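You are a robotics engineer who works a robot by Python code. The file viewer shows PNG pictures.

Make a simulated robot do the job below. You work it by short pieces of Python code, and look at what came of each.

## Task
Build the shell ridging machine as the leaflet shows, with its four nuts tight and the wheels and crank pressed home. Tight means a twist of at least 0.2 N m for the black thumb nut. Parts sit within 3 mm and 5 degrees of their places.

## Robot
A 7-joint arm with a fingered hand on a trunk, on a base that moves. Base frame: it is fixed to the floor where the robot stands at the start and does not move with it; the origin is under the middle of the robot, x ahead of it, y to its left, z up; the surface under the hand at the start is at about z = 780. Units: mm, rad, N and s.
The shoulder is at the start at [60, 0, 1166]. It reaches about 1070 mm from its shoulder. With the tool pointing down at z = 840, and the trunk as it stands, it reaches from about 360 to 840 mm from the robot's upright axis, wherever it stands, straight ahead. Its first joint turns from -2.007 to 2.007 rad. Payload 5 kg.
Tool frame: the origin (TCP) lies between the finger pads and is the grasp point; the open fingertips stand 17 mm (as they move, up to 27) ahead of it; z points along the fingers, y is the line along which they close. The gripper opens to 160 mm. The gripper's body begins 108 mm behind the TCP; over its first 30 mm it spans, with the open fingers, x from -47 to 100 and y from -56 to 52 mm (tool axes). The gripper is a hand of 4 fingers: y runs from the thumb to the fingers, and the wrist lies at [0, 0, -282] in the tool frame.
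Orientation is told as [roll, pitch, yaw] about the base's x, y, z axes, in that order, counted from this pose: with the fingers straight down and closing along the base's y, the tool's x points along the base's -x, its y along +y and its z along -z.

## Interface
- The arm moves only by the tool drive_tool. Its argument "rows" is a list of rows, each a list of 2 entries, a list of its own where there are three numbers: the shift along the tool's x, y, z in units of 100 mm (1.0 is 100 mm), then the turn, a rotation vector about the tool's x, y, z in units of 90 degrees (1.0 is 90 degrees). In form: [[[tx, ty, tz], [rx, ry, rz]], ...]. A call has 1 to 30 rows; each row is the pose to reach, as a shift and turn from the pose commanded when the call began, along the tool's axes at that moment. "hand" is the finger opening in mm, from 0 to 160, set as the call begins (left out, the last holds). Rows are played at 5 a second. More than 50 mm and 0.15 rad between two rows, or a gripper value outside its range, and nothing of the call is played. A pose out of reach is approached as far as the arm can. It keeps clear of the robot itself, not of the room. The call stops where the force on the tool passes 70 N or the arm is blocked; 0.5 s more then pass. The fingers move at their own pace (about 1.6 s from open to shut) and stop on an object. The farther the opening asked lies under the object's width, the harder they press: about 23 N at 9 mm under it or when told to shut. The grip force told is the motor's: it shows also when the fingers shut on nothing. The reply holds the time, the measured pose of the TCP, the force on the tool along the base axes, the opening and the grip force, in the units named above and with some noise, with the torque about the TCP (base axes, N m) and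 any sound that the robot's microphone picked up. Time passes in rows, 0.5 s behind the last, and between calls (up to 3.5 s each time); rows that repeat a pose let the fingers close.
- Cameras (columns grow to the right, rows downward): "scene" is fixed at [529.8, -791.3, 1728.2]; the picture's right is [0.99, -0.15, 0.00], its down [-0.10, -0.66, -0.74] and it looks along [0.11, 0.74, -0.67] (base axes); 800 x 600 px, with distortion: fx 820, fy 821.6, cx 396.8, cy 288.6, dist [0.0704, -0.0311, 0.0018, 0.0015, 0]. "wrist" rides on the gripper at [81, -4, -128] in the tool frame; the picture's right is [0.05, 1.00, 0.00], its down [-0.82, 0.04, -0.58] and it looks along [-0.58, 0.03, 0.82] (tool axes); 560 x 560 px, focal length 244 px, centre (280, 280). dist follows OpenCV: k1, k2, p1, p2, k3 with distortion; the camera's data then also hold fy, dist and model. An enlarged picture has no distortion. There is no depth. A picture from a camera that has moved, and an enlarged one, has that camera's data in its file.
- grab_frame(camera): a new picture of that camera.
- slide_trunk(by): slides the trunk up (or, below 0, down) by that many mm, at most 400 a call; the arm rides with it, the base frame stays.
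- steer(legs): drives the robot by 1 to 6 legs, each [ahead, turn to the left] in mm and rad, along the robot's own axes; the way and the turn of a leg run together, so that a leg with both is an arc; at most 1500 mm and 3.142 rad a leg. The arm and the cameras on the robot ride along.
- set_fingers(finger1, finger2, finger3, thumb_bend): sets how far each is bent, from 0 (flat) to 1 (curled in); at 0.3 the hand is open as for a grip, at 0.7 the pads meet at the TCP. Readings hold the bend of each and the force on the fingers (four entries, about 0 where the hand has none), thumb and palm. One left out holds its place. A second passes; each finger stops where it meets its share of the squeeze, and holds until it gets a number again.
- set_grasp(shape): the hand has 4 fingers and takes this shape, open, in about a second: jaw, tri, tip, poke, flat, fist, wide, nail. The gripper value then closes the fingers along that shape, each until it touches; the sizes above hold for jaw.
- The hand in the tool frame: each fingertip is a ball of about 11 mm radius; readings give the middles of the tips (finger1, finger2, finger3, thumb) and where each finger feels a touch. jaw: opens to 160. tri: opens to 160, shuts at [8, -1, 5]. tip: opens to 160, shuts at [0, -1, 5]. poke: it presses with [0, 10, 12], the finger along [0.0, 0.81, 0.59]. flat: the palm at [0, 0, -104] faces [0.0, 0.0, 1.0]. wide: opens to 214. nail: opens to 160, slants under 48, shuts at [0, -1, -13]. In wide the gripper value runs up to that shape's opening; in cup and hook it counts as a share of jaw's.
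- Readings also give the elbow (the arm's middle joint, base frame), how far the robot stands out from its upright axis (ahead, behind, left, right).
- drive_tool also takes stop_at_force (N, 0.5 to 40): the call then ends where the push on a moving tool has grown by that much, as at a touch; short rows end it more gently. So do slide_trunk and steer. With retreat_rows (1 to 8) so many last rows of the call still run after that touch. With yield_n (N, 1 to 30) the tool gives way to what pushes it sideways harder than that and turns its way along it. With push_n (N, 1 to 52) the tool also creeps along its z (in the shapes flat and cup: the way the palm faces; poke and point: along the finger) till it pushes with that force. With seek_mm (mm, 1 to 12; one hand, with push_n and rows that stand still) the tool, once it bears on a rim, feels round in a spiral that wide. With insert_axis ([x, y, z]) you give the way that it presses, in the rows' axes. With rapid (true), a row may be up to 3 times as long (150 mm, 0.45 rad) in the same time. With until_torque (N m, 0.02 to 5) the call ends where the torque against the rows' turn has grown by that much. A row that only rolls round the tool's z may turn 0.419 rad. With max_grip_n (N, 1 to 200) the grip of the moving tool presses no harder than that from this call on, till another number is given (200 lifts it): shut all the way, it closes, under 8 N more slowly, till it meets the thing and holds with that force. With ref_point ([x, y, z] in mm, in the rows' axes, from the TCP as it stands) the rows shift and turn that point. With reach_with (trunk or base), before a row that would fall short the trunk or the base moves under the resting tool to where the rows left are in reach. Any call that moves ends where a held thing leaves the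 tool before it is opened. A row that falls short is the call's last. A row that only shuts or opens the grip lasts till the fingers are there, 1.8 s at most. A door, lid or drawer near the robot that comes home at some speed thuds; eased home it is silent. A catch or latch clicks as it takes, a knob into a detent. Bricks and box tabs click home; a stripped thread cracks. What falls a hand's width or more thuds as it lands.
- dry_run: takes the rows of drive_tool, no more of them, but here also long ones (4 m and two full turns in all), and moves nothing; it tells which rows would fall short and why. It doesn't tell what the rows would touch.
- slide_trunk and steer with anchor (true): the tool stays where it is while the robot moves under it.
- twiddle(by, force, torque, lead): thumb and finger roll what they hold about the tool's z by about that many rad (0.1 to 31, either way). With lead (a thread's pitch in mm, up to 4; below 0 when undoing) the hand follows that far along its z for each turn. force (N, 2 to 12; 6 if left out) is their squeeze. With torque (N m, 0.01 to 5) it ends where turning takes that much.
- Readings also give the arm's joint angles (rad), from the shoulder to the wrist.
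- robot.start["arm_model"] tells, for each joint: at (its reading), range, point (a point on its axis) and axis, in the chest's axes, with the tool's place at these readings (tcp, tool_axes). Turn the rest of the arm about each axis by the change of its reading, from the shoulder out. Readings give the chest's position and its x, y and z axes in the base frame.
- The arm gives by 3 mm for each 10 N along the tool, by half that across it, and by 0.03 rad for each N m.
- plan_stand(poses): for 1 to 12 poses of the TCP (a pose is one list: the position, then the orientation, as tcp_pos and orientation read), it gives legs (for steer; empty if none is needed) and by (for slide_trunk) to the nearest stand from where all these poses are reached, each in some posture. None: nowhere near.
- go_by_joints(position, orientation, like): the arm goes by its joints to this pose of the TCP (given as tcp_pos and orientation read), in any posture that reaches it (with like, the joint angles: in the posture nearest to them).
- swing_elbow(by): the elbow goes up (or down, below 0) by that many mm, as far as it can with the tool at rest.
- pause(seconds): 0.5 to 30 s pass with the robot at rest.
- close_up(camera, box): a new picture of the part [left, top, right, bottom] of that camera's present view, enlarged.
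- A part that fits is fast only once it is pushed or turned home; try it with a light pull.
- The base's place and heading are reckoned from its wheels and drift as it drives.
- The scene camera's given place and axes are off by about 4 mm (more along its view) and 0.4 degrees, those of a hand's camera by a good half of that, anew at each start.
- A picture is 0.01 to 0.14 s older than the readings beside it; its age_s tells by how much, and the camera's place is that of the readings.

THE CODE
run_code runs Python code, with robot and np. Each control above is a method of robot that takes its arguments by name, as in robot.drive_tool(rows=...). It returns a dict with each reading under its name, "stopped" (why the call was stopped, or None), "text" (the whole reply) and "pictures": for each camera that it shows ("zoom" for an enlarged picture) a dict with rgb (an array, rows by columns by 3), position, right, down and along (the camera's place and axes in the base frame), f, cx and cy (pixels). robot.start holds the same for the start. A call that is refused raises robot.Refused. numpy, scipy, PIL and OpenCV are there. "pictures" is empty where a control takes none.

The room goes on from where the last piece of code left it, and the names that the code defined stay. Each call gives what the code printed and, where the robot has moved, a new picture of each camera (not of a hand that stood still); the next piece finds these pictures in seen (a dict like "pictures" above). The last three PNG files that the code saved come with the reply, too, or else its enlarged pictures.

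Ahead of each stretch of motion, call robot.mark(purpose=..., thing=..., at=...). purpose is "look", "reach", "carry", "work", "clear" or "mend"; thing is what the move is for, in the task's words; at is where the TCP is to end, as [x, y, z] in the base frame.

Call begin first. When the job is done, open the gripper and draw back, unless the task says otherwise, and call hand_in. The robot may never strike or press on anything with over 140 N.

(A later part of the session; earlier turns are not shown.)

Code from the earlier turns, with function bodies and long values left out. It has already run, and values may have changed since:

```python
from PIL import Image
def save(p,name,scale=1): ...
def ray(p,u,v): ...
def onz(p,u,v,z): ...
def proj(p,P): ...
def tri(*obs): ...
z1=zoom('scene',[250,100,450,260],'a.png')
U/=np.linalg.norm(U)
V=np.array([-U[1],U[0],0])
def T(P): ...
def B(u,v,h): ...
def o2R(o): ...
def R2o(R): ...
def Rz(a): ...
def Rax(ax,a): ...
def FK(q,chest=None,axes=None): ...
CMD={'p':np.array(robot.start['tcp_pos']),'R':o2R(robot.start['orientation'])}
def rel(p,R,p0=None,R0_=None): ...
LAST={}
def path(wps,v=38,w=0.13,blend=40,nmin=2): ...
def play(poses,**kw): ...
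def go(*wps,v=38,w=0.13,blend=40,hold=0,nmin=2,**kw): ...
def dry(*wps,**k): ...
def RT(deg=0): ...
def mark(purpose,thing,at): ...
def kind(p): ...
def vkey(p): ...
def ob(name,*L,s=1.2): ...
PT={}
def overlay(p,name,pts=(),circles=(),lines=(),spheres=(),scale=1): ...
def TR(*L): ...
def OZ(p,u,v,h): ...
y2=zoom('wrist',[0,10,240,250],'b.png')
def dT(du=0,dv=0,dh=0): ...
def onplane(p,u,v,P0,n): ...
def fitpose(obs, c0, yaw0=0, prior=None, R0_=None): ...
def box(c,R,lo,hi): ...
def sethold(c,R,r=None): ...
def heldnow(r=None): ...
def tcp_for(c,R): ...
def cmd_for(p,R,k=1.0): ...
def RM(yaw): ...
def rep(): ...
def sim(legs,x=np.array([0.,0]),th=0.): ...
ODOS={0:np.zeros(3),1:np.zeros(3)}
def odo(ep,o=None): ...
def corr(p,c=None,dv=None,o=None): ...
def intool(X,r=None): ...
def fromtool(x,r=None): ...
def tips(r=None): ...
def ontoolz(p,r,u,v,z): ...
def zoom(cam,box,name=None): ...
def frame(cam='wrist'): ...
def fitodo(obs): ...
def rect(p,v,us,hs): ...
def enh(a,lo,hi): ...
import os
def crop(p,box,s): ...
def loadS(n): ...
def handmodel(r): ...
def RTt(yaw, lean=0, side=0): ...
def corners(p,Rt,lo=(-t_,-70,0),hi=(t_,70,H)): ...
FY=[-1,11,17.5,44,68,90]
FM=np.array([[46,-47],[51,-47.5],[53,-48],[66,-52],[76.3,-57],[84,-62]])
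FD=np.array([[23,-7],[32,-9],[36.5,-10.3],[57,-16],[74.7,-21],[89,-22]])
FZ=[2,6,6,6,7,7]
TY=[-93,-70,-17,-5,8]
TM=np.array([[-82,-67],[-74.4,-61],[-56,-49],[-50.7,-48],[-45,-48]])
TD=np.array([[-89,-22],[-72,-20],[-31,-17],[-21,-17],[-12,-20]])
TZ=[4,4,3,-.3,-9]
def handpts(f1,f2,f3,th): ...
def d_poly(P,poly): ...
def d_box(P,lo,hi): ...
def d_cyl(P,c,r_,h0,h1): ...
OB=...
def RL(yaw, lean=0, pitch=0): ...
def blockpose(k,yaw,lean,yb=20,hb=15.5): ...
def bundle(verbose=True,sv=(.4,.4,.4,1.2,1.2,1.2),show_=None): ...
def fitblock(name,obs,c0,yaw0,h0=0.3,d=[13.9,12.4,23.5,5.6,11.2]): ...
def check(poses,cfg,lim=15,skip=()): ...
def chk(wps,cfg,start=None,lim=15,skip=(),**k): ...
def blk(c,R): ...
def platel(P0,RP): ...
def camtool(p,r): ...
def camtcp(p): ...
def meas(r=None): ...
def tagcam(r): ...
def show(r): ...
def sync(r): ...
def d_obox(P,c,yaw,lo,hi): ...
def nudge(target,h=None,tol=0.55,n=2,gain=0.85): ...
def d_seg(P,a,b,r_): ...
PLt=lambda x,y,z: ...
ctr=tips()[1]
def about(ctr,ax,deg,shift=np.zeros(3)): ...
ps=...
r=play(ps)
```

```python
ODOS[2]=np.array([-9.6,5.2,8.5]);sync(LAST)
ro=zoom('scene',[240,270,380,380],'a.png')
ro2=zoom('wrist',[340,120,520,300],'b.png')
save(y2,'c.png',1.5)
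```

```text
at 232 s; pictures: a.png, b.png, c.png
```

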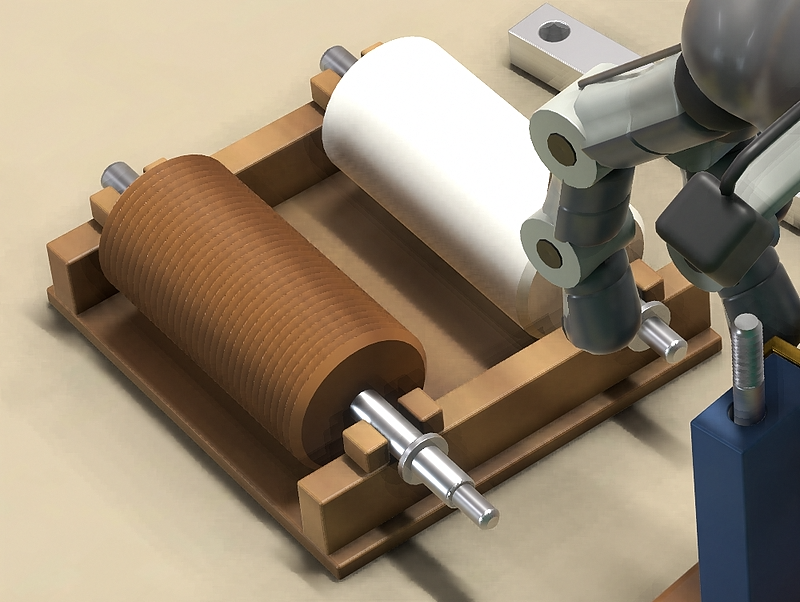

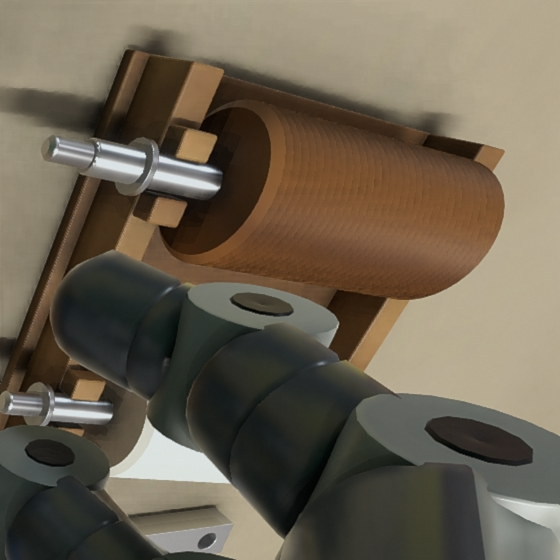

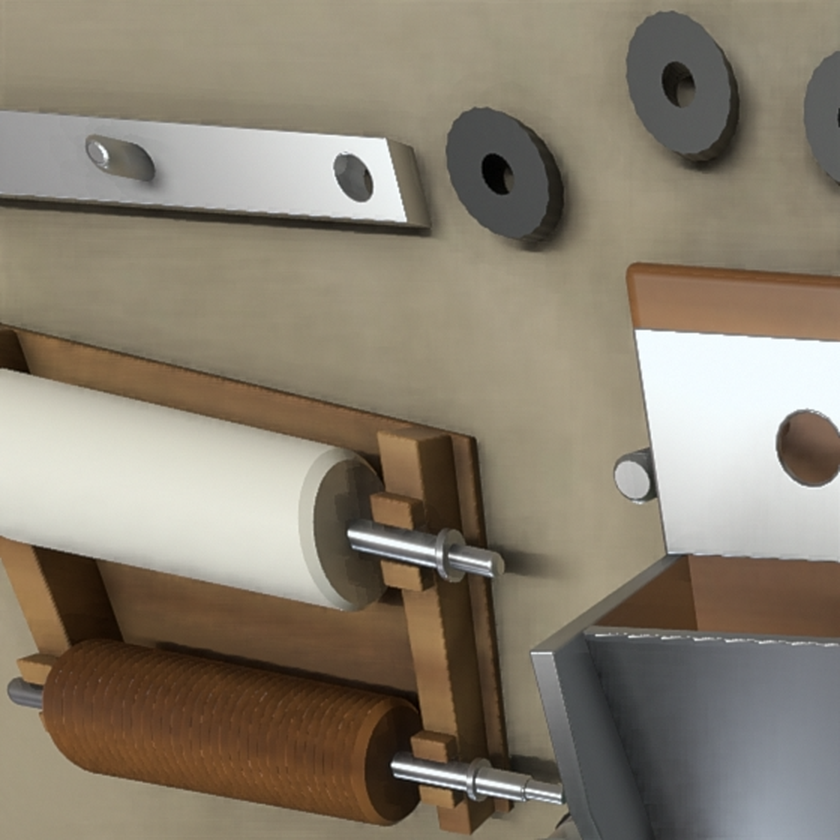

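```python
import inspect
s=frame('scene');save(s,'a.png',1.5)
print(proj(corr(s),[B(170,126,32),B(353,97,32),B(350,179,32),B(180,206,32),B(507,166,100)]))
save(ro,'b.png');save(ro2,'c.png')
```

```text
[[258.  301.9]
 [325.9 364.6]
 [360.9 334.3]
 [297.3 279.8]
 [435.2 355.8]]
at 232 s; pictures: a.png, b.png, c.png
```

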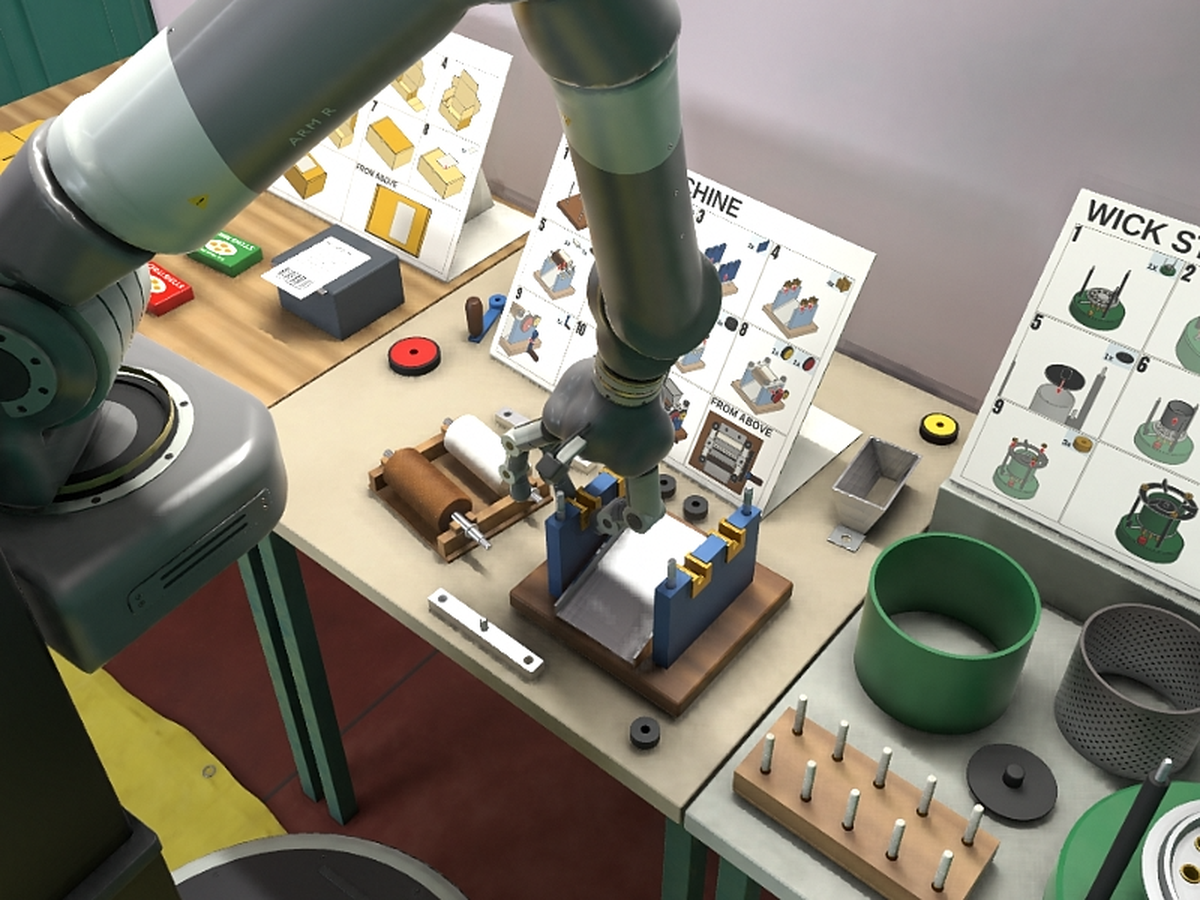

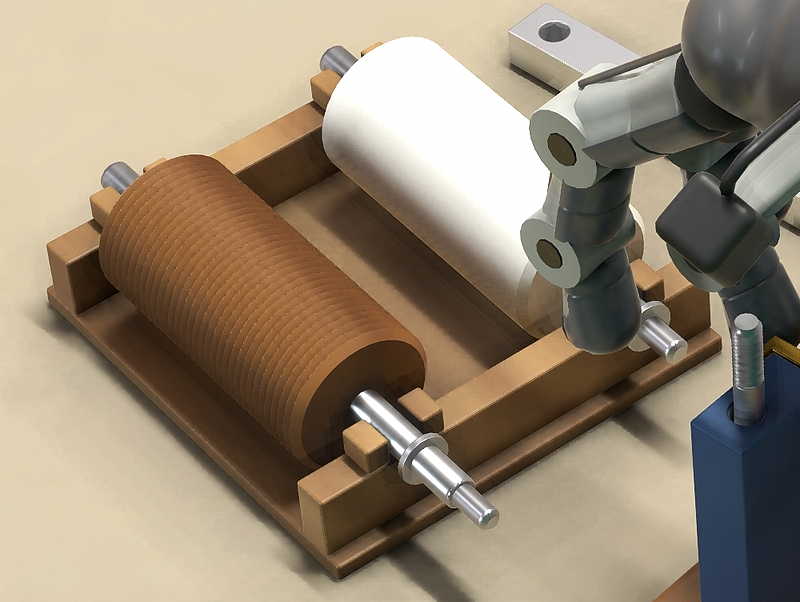

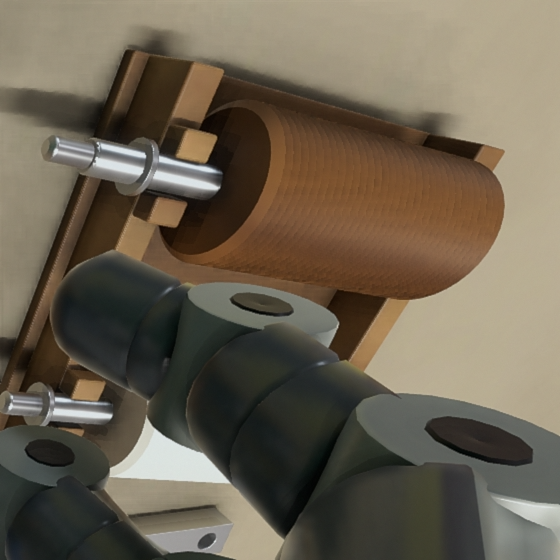

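```python
np.set_printoptions(precision=1,suppress=True)
for n,a,b in [('face',(358,404),(218,183)),('collar',(424,458),(137,168)),('step',(458,495),(95,157)),('tip',(488,519),(48,149))]:
    X,e=TR((ro,*a),(ro2,*b));print(n,T(X),e)
print(T(PT['brownTip']),T(PT['brownEnd']),T(PT['whiteTip']))
a=PT['brownEnd'];b=PT['brownTip'];e=(b-a)/np.linalg.norm(b-a);print(np.linalg.norm(b-a))
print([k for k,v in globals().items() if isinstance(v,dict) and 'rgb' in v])
print(T(corr(ro2)['position']),ro2.get('ep'))
cs=[(a+e*t,e,r) for t,r in [(0,5),(15,25),(115,25),(142,8),(144,8),(164,5),(185,4)]]
overlay(ro,'a.png',circles=cs,scale=1.5);overlay(ro2,'b.png',circles=cs,scale=2)
```

```text
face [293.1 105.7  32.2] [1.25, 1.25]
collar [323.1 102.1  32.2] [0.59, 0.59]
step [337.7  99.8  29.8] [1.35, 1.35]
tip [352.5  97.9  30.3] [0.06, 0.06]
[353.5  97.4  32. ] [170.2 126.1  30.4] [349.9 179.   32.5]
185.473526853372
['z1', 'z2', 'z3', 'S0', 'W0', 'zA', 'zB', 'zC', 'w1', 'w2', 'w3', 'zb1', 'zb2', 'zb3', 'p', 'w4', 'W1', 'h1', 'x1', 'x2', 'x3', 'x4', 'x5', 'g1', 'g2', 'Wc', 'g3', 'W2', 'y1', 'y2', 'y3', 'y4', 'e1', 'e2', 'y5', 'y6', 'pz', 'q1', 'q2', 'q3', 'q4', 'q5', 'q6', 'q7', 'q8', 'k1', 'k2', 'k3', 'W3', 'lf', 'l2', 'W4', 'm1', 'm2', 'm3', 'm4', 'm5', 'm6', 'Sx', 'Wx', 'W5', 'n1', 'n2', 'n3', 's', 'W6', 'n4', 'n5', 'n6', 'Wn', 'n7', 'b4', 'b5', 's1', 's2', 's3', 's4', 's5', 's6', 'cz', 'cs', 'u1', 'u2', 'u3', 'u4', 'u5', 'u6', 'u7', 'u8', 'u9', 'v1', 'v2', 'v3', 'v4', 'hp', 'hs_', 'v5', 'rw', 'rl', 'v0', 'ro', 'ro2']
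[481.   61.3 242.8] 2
at 232 s; pictures: a.png, b.png
```

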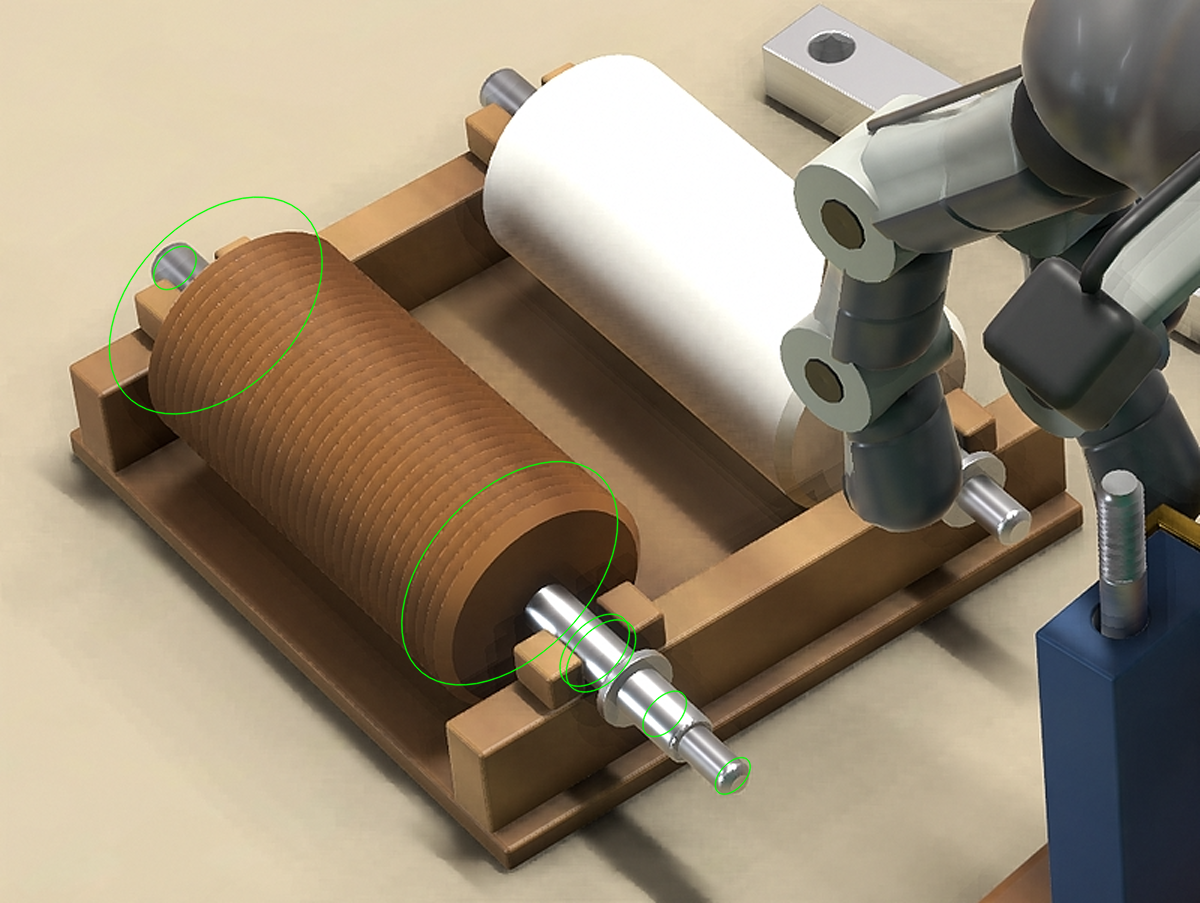

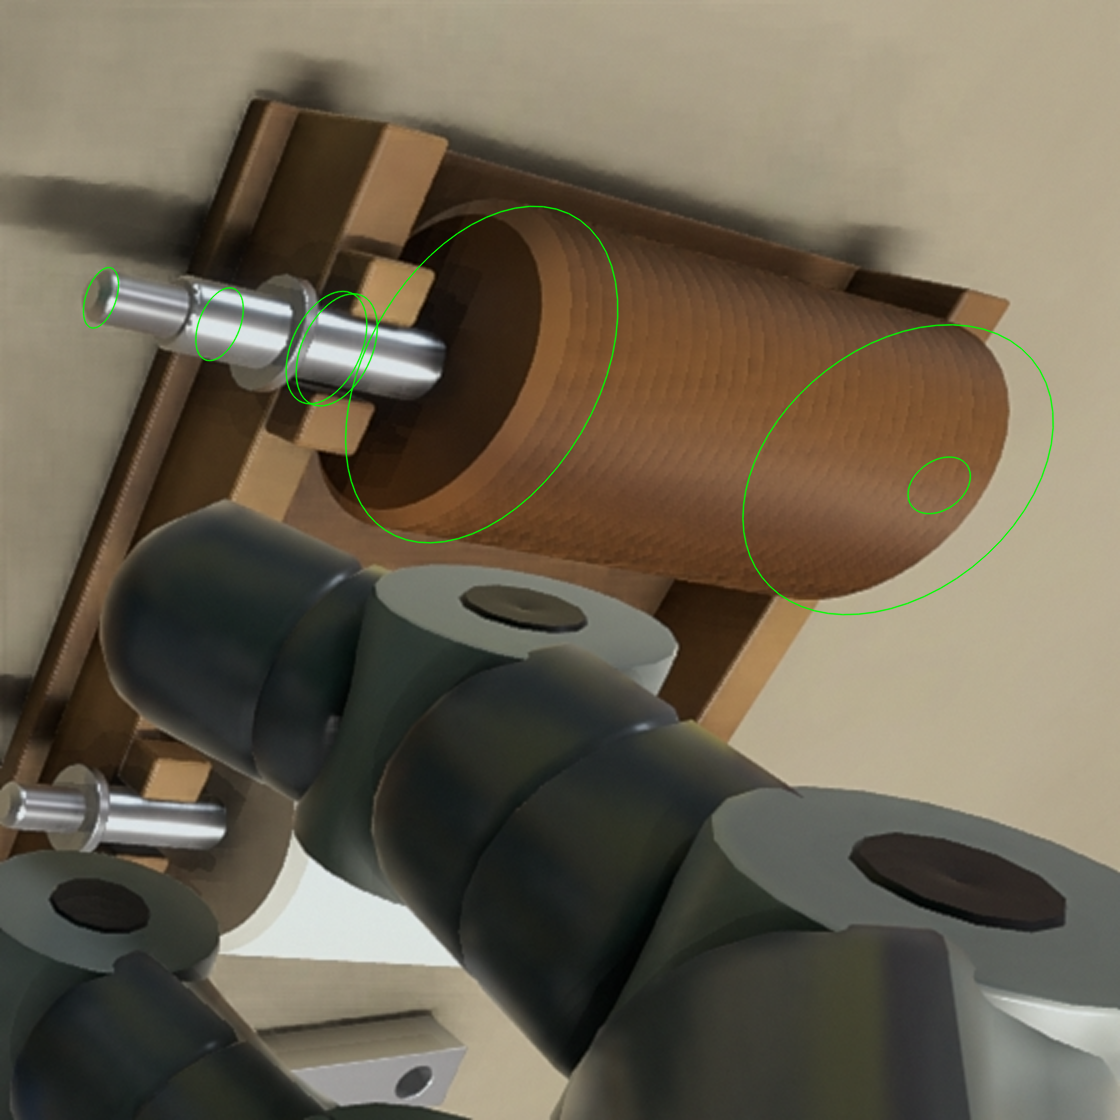

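```python
def rollc(c,e,kind_):
    L=[(-76,5),(-50,22),(-47,25),(47,25),(50,22),(50,5),(77.5,8),(79.5,8)]+([(94,5),(94,4),(109,4)] if kind_=='b' else [(79.5,4),(94,4)])
    return [(c+e*t,e,r) for t,r in L]
er=(PT['brownTip']-PT['brownEnd']);er[2]=0;er/=np.linalg.norm(er)
cb=B(352.8,97.6,31)-er*109
cw=B(349.9,179,31.3)-er*94
print(T(cb),T(cw),np.degrees(np.arctan2(er@V,er@U)))
cs=rollc(cb,er,'b')+rollc(cw,er,'w')
overlay(ro,'a.png',circles=cs,scale=1.6);overlay(ro2,'b.png',circles=cs,scale=2);overlay(y2,'c.png',circles=cs,scale=2)
```

```text
[245.1 114.5  31. ] [257.  193.5  31.3] -8.901271198394074
at 232 s; pictures: a.png, b.png, c.png
```

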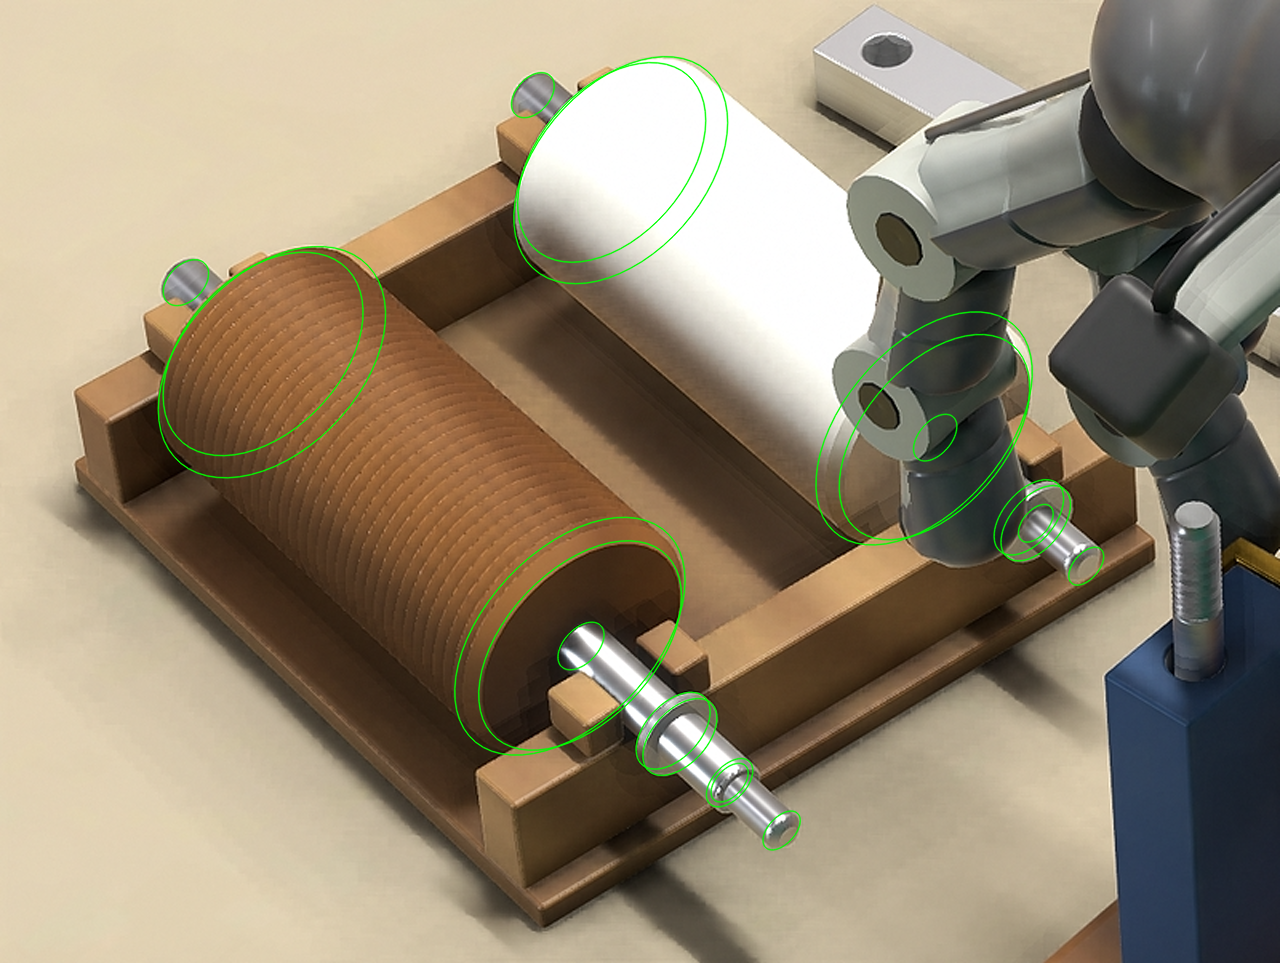

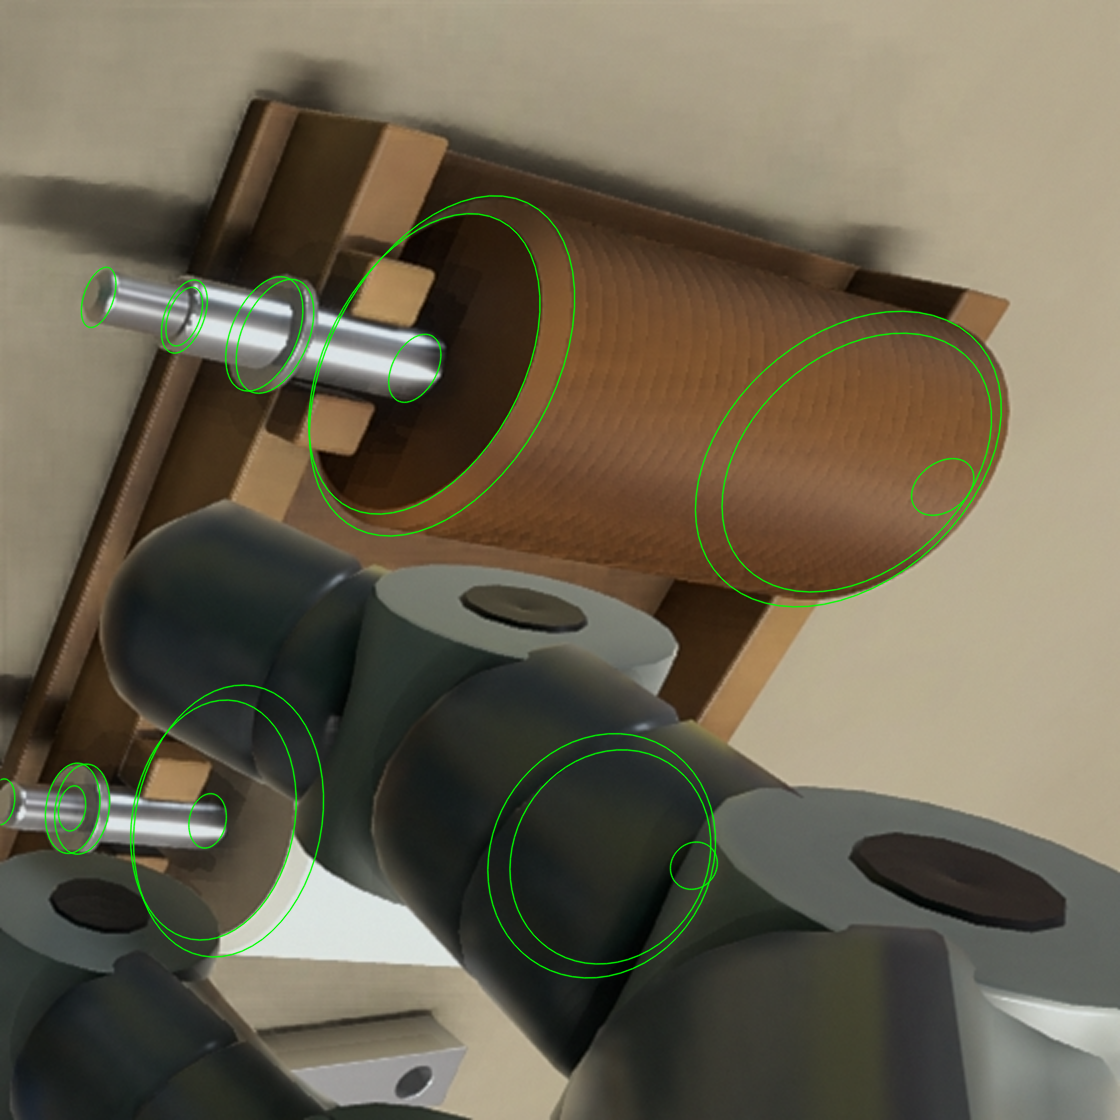

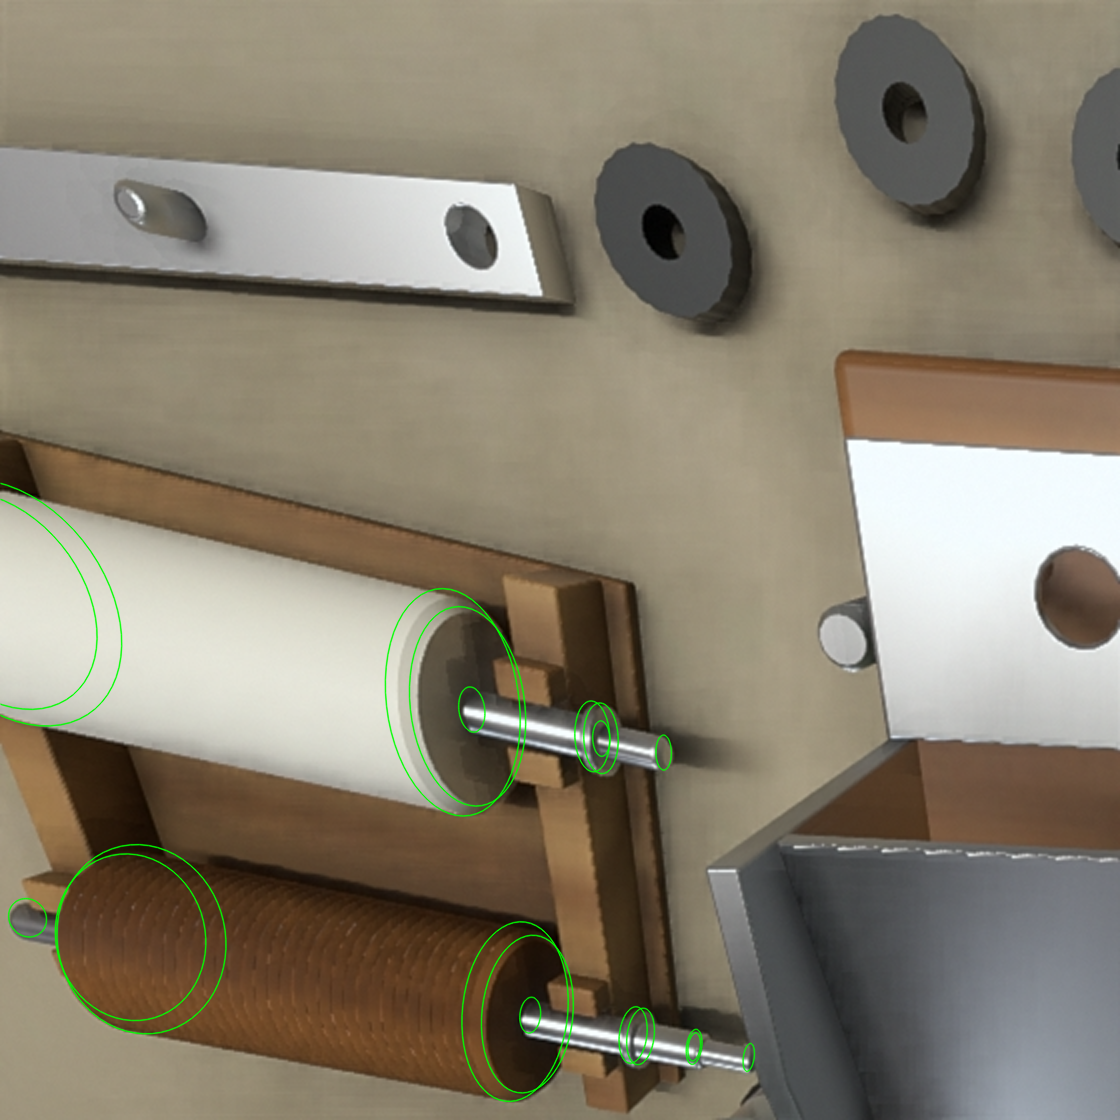

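```python
names=['z1','z2','z3','zA','zB','zC','zb1','zb2','zb3','lf','l2','hp','cz','cs','pz','rw','rl','hs_']
W=Image.new('RGB',(6*266,3*220),'white')
from PIL import ImageDraw
for i,n in enumerate(names):
    im=Image.fromarray(np.asarray(globals()[n]['rgb']).astype(np.uint8));im.thumbnail((266,200));W.paste(im,((i%6)*266,(i//6)*220+18));ImageDraw.Draw(W).text(((i%6)*266,(i//6)*220+3),n,fill='black')
W.save('a.png')
import os;print(os.listdir('.'))
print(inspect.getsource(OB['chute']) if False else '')
```

```text
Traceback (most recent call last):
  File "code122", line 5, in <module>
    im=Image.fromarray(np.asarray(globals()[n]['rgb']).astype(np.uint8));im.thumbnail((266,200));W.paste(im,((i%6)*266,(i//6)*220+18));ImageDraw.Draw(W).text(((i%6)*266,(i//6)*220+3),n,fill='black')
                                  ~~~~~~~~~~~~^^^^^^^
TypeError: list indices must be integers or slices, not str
at 232 s; pictures: none, as the robot has not moved
```

```python
names=[n for n in ['z1','z2','z3','zA','zB','zC','zb1','zb2','zb3','lf','l2','hp','cz','pz','rw','rl','hs_','v0'] if isinstance(globals().get(n),dict)]
Wm=Image.new('RGB',(6*266,3*220),'white')
for i,n in enumerate(names):
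    im=Image.fromarray(np.asarray(globals()[n]['rgb']).astype(np.uint8));im.thumbnail((266,200));Wm.paste(im,((i%6)*266,(i//6)*220+18));ImageDraw.Draw(Wm).text(((i%6)*266,(i//6)*220+3),n,fill='black')
Wm.save('a.png')
import os;print(os.listdir('.'))
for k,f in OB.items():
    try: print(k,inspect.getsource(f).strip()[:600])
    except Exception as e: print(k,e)
```

```text
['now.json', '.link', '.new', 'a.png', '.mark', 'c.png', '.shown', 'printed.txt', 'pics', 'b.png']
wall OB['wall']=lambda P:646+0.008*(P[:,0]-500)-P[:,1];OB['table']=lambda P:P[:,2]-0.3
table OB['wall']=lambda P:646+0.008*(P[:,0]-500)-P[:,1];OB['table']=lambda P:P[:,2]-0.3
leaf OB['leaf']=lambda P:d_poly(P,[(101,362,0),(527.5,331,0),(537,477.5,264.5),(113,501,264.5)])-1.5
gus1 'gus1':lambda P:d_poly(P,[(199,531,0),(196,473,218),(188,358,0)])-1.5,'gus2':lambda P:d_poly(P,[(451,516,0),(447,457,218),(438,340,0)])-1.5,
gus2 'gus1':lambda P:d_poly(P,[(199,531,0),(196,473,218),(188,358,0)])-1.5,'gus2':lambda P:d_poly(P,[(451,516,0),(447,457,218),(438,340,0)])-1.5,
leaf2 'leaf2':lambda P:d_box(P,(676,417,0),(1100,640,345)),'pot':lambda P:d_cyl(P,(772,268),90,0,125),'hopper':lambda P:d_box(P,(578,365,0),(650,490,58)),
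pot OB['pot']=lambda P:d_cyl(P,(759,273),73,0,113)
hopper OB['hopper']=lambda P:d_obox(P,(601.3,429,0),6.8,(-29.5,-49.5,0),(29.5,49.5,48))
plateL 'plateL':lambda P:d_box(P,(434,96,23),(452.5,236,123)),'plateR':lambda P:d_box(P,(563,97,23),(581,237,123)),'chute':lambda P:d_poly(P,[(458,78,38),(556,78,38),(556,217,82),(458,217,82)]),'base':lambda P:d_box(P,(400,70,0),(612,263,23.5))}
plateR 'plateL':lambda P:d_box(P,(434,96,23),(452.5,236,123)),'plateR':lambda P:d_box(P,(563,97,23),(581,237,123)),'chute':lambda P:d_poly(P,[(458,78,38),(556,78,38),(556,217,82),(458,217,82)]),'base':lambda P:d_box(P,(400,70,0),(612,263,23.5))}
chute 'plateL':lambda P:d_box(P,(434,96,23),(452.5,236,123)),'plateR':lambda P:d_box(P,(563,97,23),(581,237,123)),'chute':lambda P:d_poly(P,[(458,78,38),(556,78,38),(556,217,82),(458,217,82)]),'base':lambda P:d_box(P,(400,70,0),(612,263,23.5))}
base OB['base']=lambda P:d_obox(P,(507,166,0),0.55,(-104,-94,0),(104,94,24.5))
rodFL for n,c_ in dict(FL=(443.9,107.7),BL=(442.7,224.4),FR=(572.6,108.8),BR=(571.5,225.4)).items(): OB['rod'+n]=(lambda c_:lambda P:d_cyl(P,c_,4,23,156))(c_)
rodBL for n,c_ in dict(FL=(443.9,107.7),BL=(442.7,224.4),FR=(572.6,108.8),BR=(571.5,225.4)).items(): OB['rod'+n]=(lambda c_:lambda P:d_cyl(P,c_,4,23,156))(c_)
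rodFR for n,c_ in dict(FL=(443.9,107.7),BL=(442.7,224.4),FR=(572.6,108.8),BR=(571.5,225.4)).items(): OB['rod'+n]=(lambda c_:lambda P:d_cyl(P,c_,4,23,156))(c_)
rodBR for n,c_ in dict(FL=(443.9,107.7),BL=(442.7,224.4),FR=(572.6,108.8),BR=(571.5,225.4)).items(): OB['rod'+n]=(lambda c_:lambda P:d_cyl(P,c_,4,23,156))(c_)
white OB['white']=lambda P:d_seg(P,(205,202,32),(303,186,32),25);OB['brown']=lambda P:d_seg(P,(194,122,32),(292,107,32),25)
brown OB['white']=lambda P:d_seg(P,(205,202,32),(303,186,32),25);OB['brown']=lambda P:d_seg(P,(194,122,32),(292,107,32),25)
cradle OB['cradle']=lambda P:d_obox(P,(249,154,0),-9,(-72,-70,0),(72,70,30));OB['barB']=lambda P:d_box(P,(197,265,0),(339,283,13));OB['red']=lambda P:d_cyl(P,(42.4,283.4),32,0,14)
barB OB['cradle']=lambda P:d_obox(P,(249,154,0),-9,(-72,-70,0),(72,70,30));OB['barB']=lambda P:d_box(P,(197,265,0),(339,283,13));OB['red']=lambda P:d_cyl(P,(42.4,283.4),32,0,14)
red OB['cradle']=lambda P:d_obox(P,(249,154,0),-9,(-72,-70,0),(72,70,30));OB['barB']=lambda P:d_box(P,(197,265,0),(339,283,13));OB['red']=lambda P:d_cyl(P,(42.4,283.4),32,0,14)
at 232 s; pictures: a.png
```

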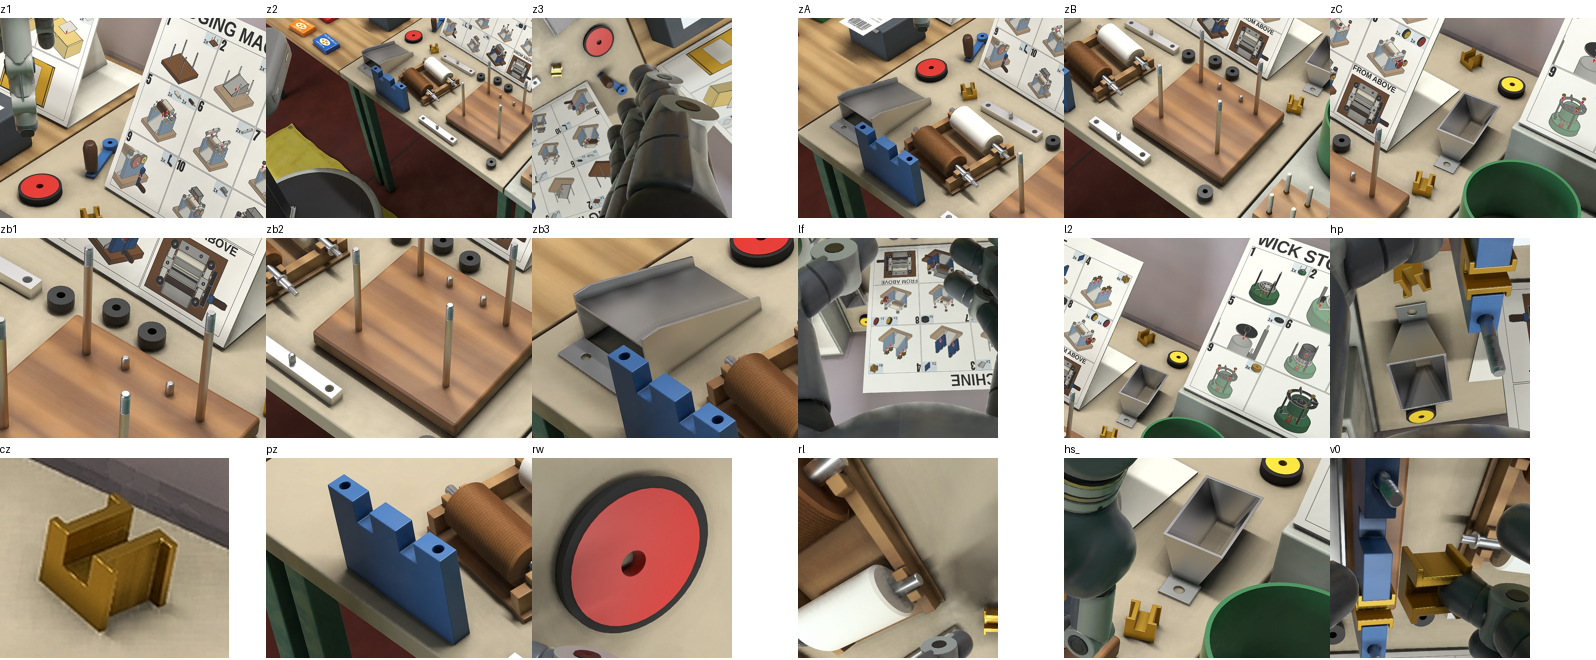

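```python
la=zoom('scene',[320,140,420,240]);lb=zoom('scene',[440,200,570,330])
save(la,'a.png',1.3);save(lb,'b.png',1.5);save(z1,'c.png',1.5)
```

```text
at 232 s; pictures: a.png, b.png, c.png
```

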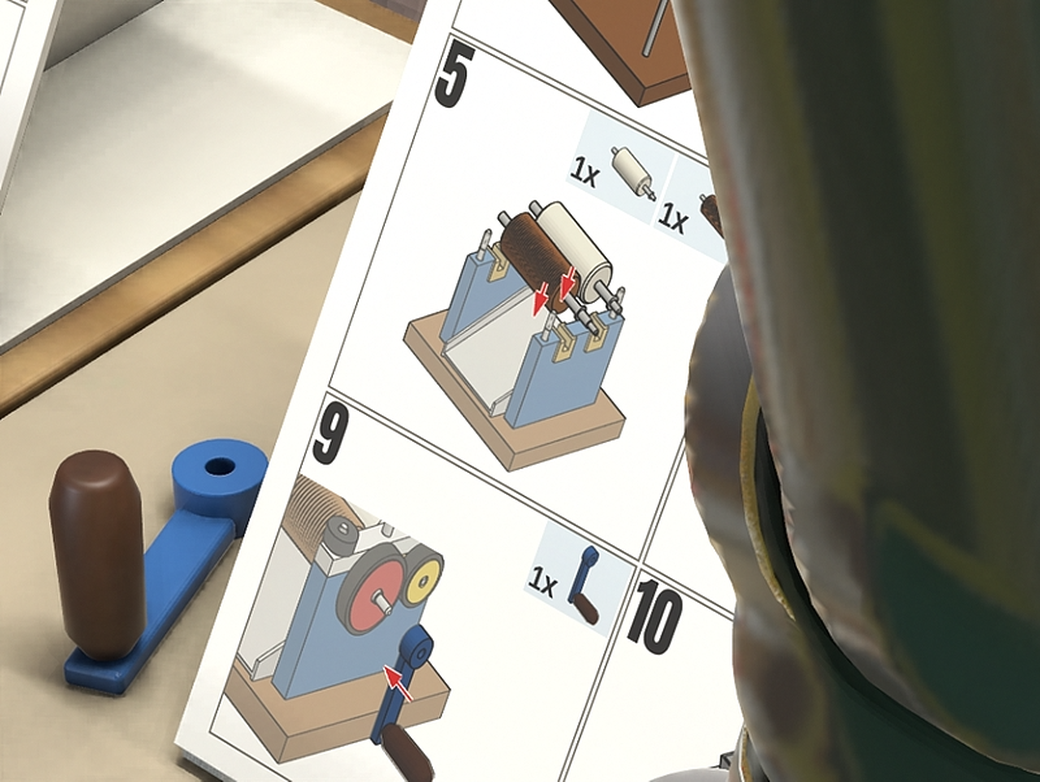

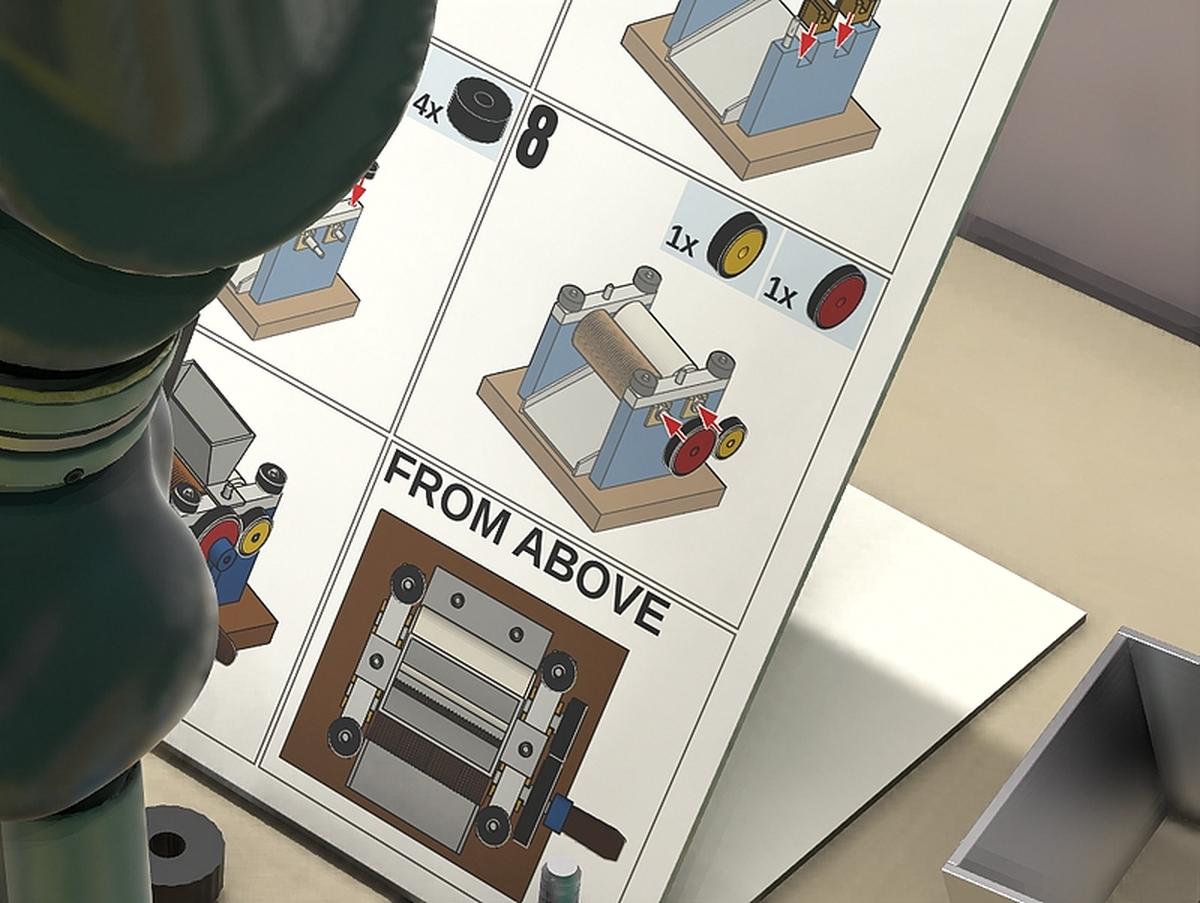

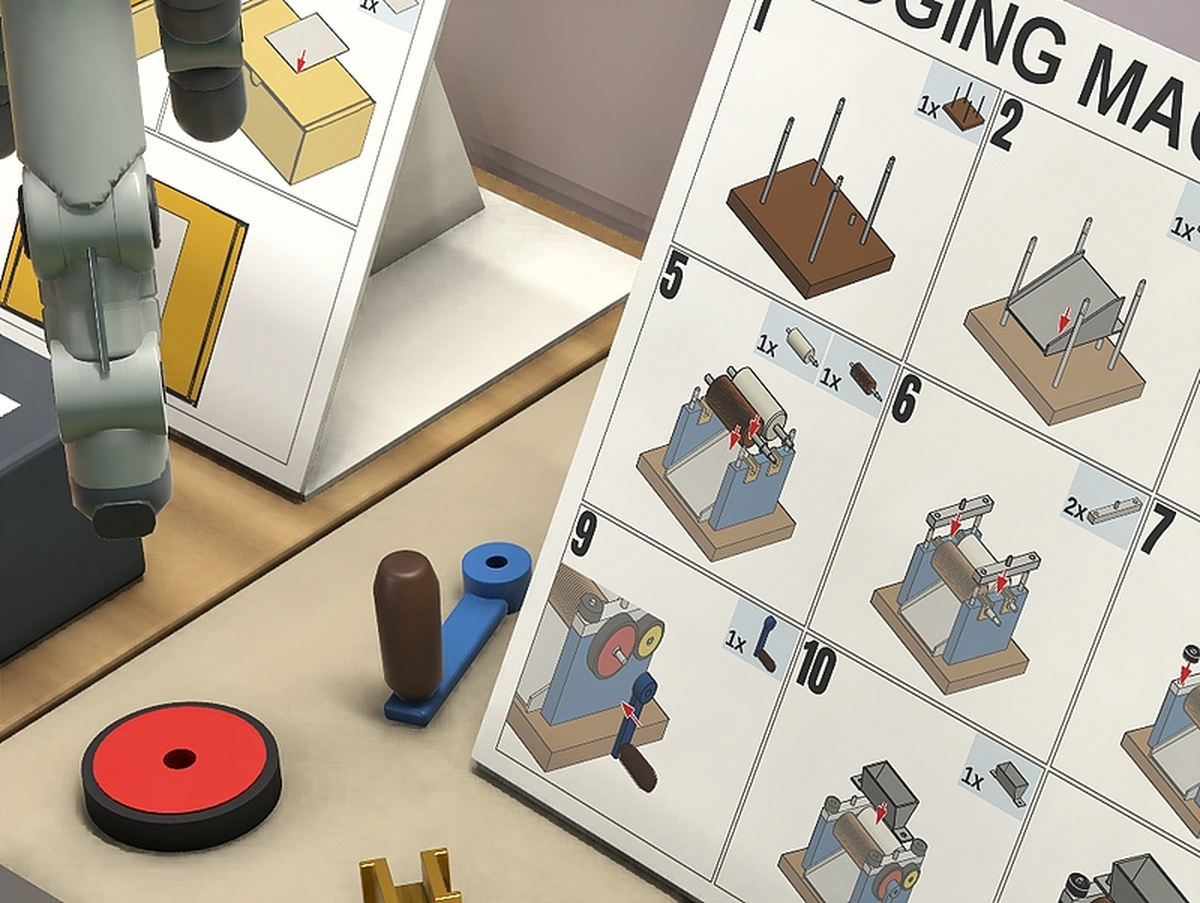

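```python
print(FY,FZ,FD,FM,TY,TZ,TD,TM)
OB['white']=lambda P:d_seg(P,T(cw-er*50),T(cw+er*50),24);OB['brown']=lambda P:d_seg(P,T(cb-er*50),T(cb+er*50),24)
OB['cradle']=lambda P:np.minimum(d_obox(P,(251,154,0),-8.9,(56,-72,0),(70,72,36)),np.minimum(d_obox(P,(251,154,0),-8.9,(-70,-72,0),(-56,72,36)),d_obox(P,(251,154,0),-8.9,(-72,-74,0),(72,74,5))))
Rw=RL(-98.9,-15);pg=cw-Rw[:,2]*6
print(T(CMD['p']),T(pg))
up=CMD['p']-CMD['R'][:,2]*78
wps=[(up,None),(B(330,175,190),RL(-65,-5)),(pg-Rw[:,2]*95,Rw),(pg-Rw[:,2]*35,Rw)]
chk(wps,(39,39,39,-41),skip=())
chk([(pg,Rw)],(39,39,39,-41),start=(pg-Rw[:,2]*35,Rw))
dry(*wps,(pg,Rw))
```

```text
[-1, 11, 17.5, 44, 68, 90] [2, 6, 6, 6, 7, 7] [[ 23.   -7. ]
 [ 32.   -9. ]
 [ 36.5 -10.3]
 [ 57.  -16. ]
 [ 74.7 -21. ]
 [ 89.  -22. ]] [[ 46.  -47. ]
 [ 51.  -47.5]
 [ 53.  -48. ]
 [ 66.  -52. ]
 [ 76.3 -57. ]
 [ 84.  -62. ]] [-93, -70, -17, -5, 8] [4, 4, 3, -0.3, -9] [[-89 -22]
 [-72 -20]
 [-31 -17]
 [-21 -17]
 [-12 -20]] [[-82.  -67. ]
 [-74.4 -61. ]
 [-56.  -49. ]
 [-50.7 -48. ]
 [-45.  -48. ]]
[445.1 139.3 120. ] [257.3 195.1  37.1]
clear: {'rodFL': (14.2, 'f1', [455.0, 140.0, 158.0])}
clear: {'white': (4.5, 'f1', [257.0, 195.0, 37.0]), 'brown': (6.7, 'thumb', [257.0, 195.0, 37.0]), 'cradle': (6.1, 'f1', [257.0, 195.0, 37.0]), 'table': (10.4, 'f1', [257.0, 195.0, 37.0])}
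21 every row is in reach
at 232 s; pictures: scene, wrist
```

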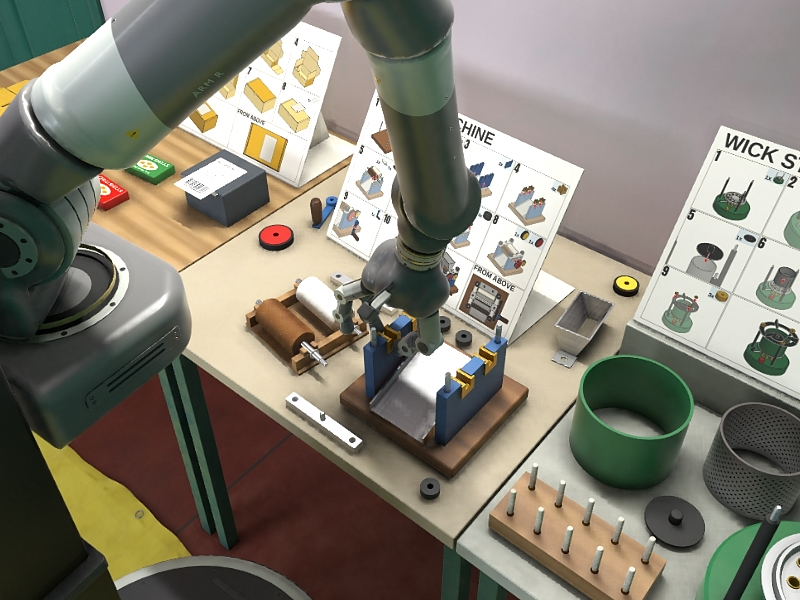

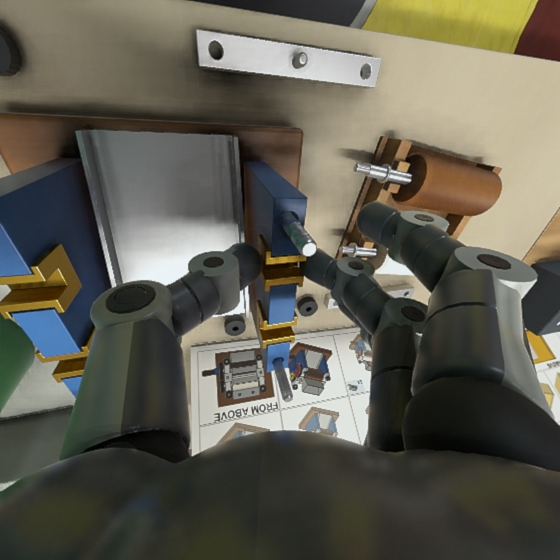

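```python
mark('clear','brass block',up)
r=play([(CMD['p'],CMD['R'])]*2+path([(CMD['p']-CMD['R'][:,2]*30,None)],v=15),hand=58,max_grip_n=20)
print(r['shape'],r['fingertips'])
if not r['stopped']:
    mark('reach','white roller',pg)
    r=go(*wps)
    a1=zoom('wrist',[130,60,430,360]);a2=zoom('scene',[240,240,380,380])
    cs=rollc(cb,er,'b')+rollc(cw,er,'w')
    overlay(a1,'a.png',circles=cs,scale=1.5);overlay(a2,'b.png',circles=cs,scale=1.5)
```

```text
t 234.4 stop: None | T [452.9 139.9 149.2] meas-cmd [0.3 0.2 0.1] [-0.0, -0.04, -0.07] | F(uvz) [ 0.1 -0.1  0.7] [-0.01, -0.01, -0.02] | w 57.4 0.1 [0.0, 0.0, 0.0, 0.1, 0.0, 0.0]
   q [0.983, 0.712, 0.464, 2.175, -0.33, 0.532, -2.058] elbow [539.8 -41.6 769. ] chest [ 335.4 -288.2  498.6]
   > joints allow a turn about the tool's z of: [6.283, -1.396]
jaw [[30.3, 40.1, 7.1], [0.2, 39.1, 6.4], [-30.4, 40.1, 7.7], [0.8, -41.1, 3.3]]
t 238.7 stop: None | T [261.3 204.   69.8] meas-cmd [ 2.7 -0.  -1.1] [-0.34, -0.21, -0.05] | F(uvz) [ 0.6 -0.2 -0.1] [-0.0, -0.04, 0.02] | w 57.4 0.0 [0.0, 0.0, 0.1, 0.0, 0.0, 0.0]
   q [-0.098, 0.942, -0.087, 1.836, 0.042, 0.738, -0.126] elbow [277.9 105.4 694.3] chest [ 335.3 -288.1  498.8]
   > joints allow a turn about the tool's z of: [4.189, -3.665]
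at 239 s; pictures: scene, wrist, a.png, b.png
```

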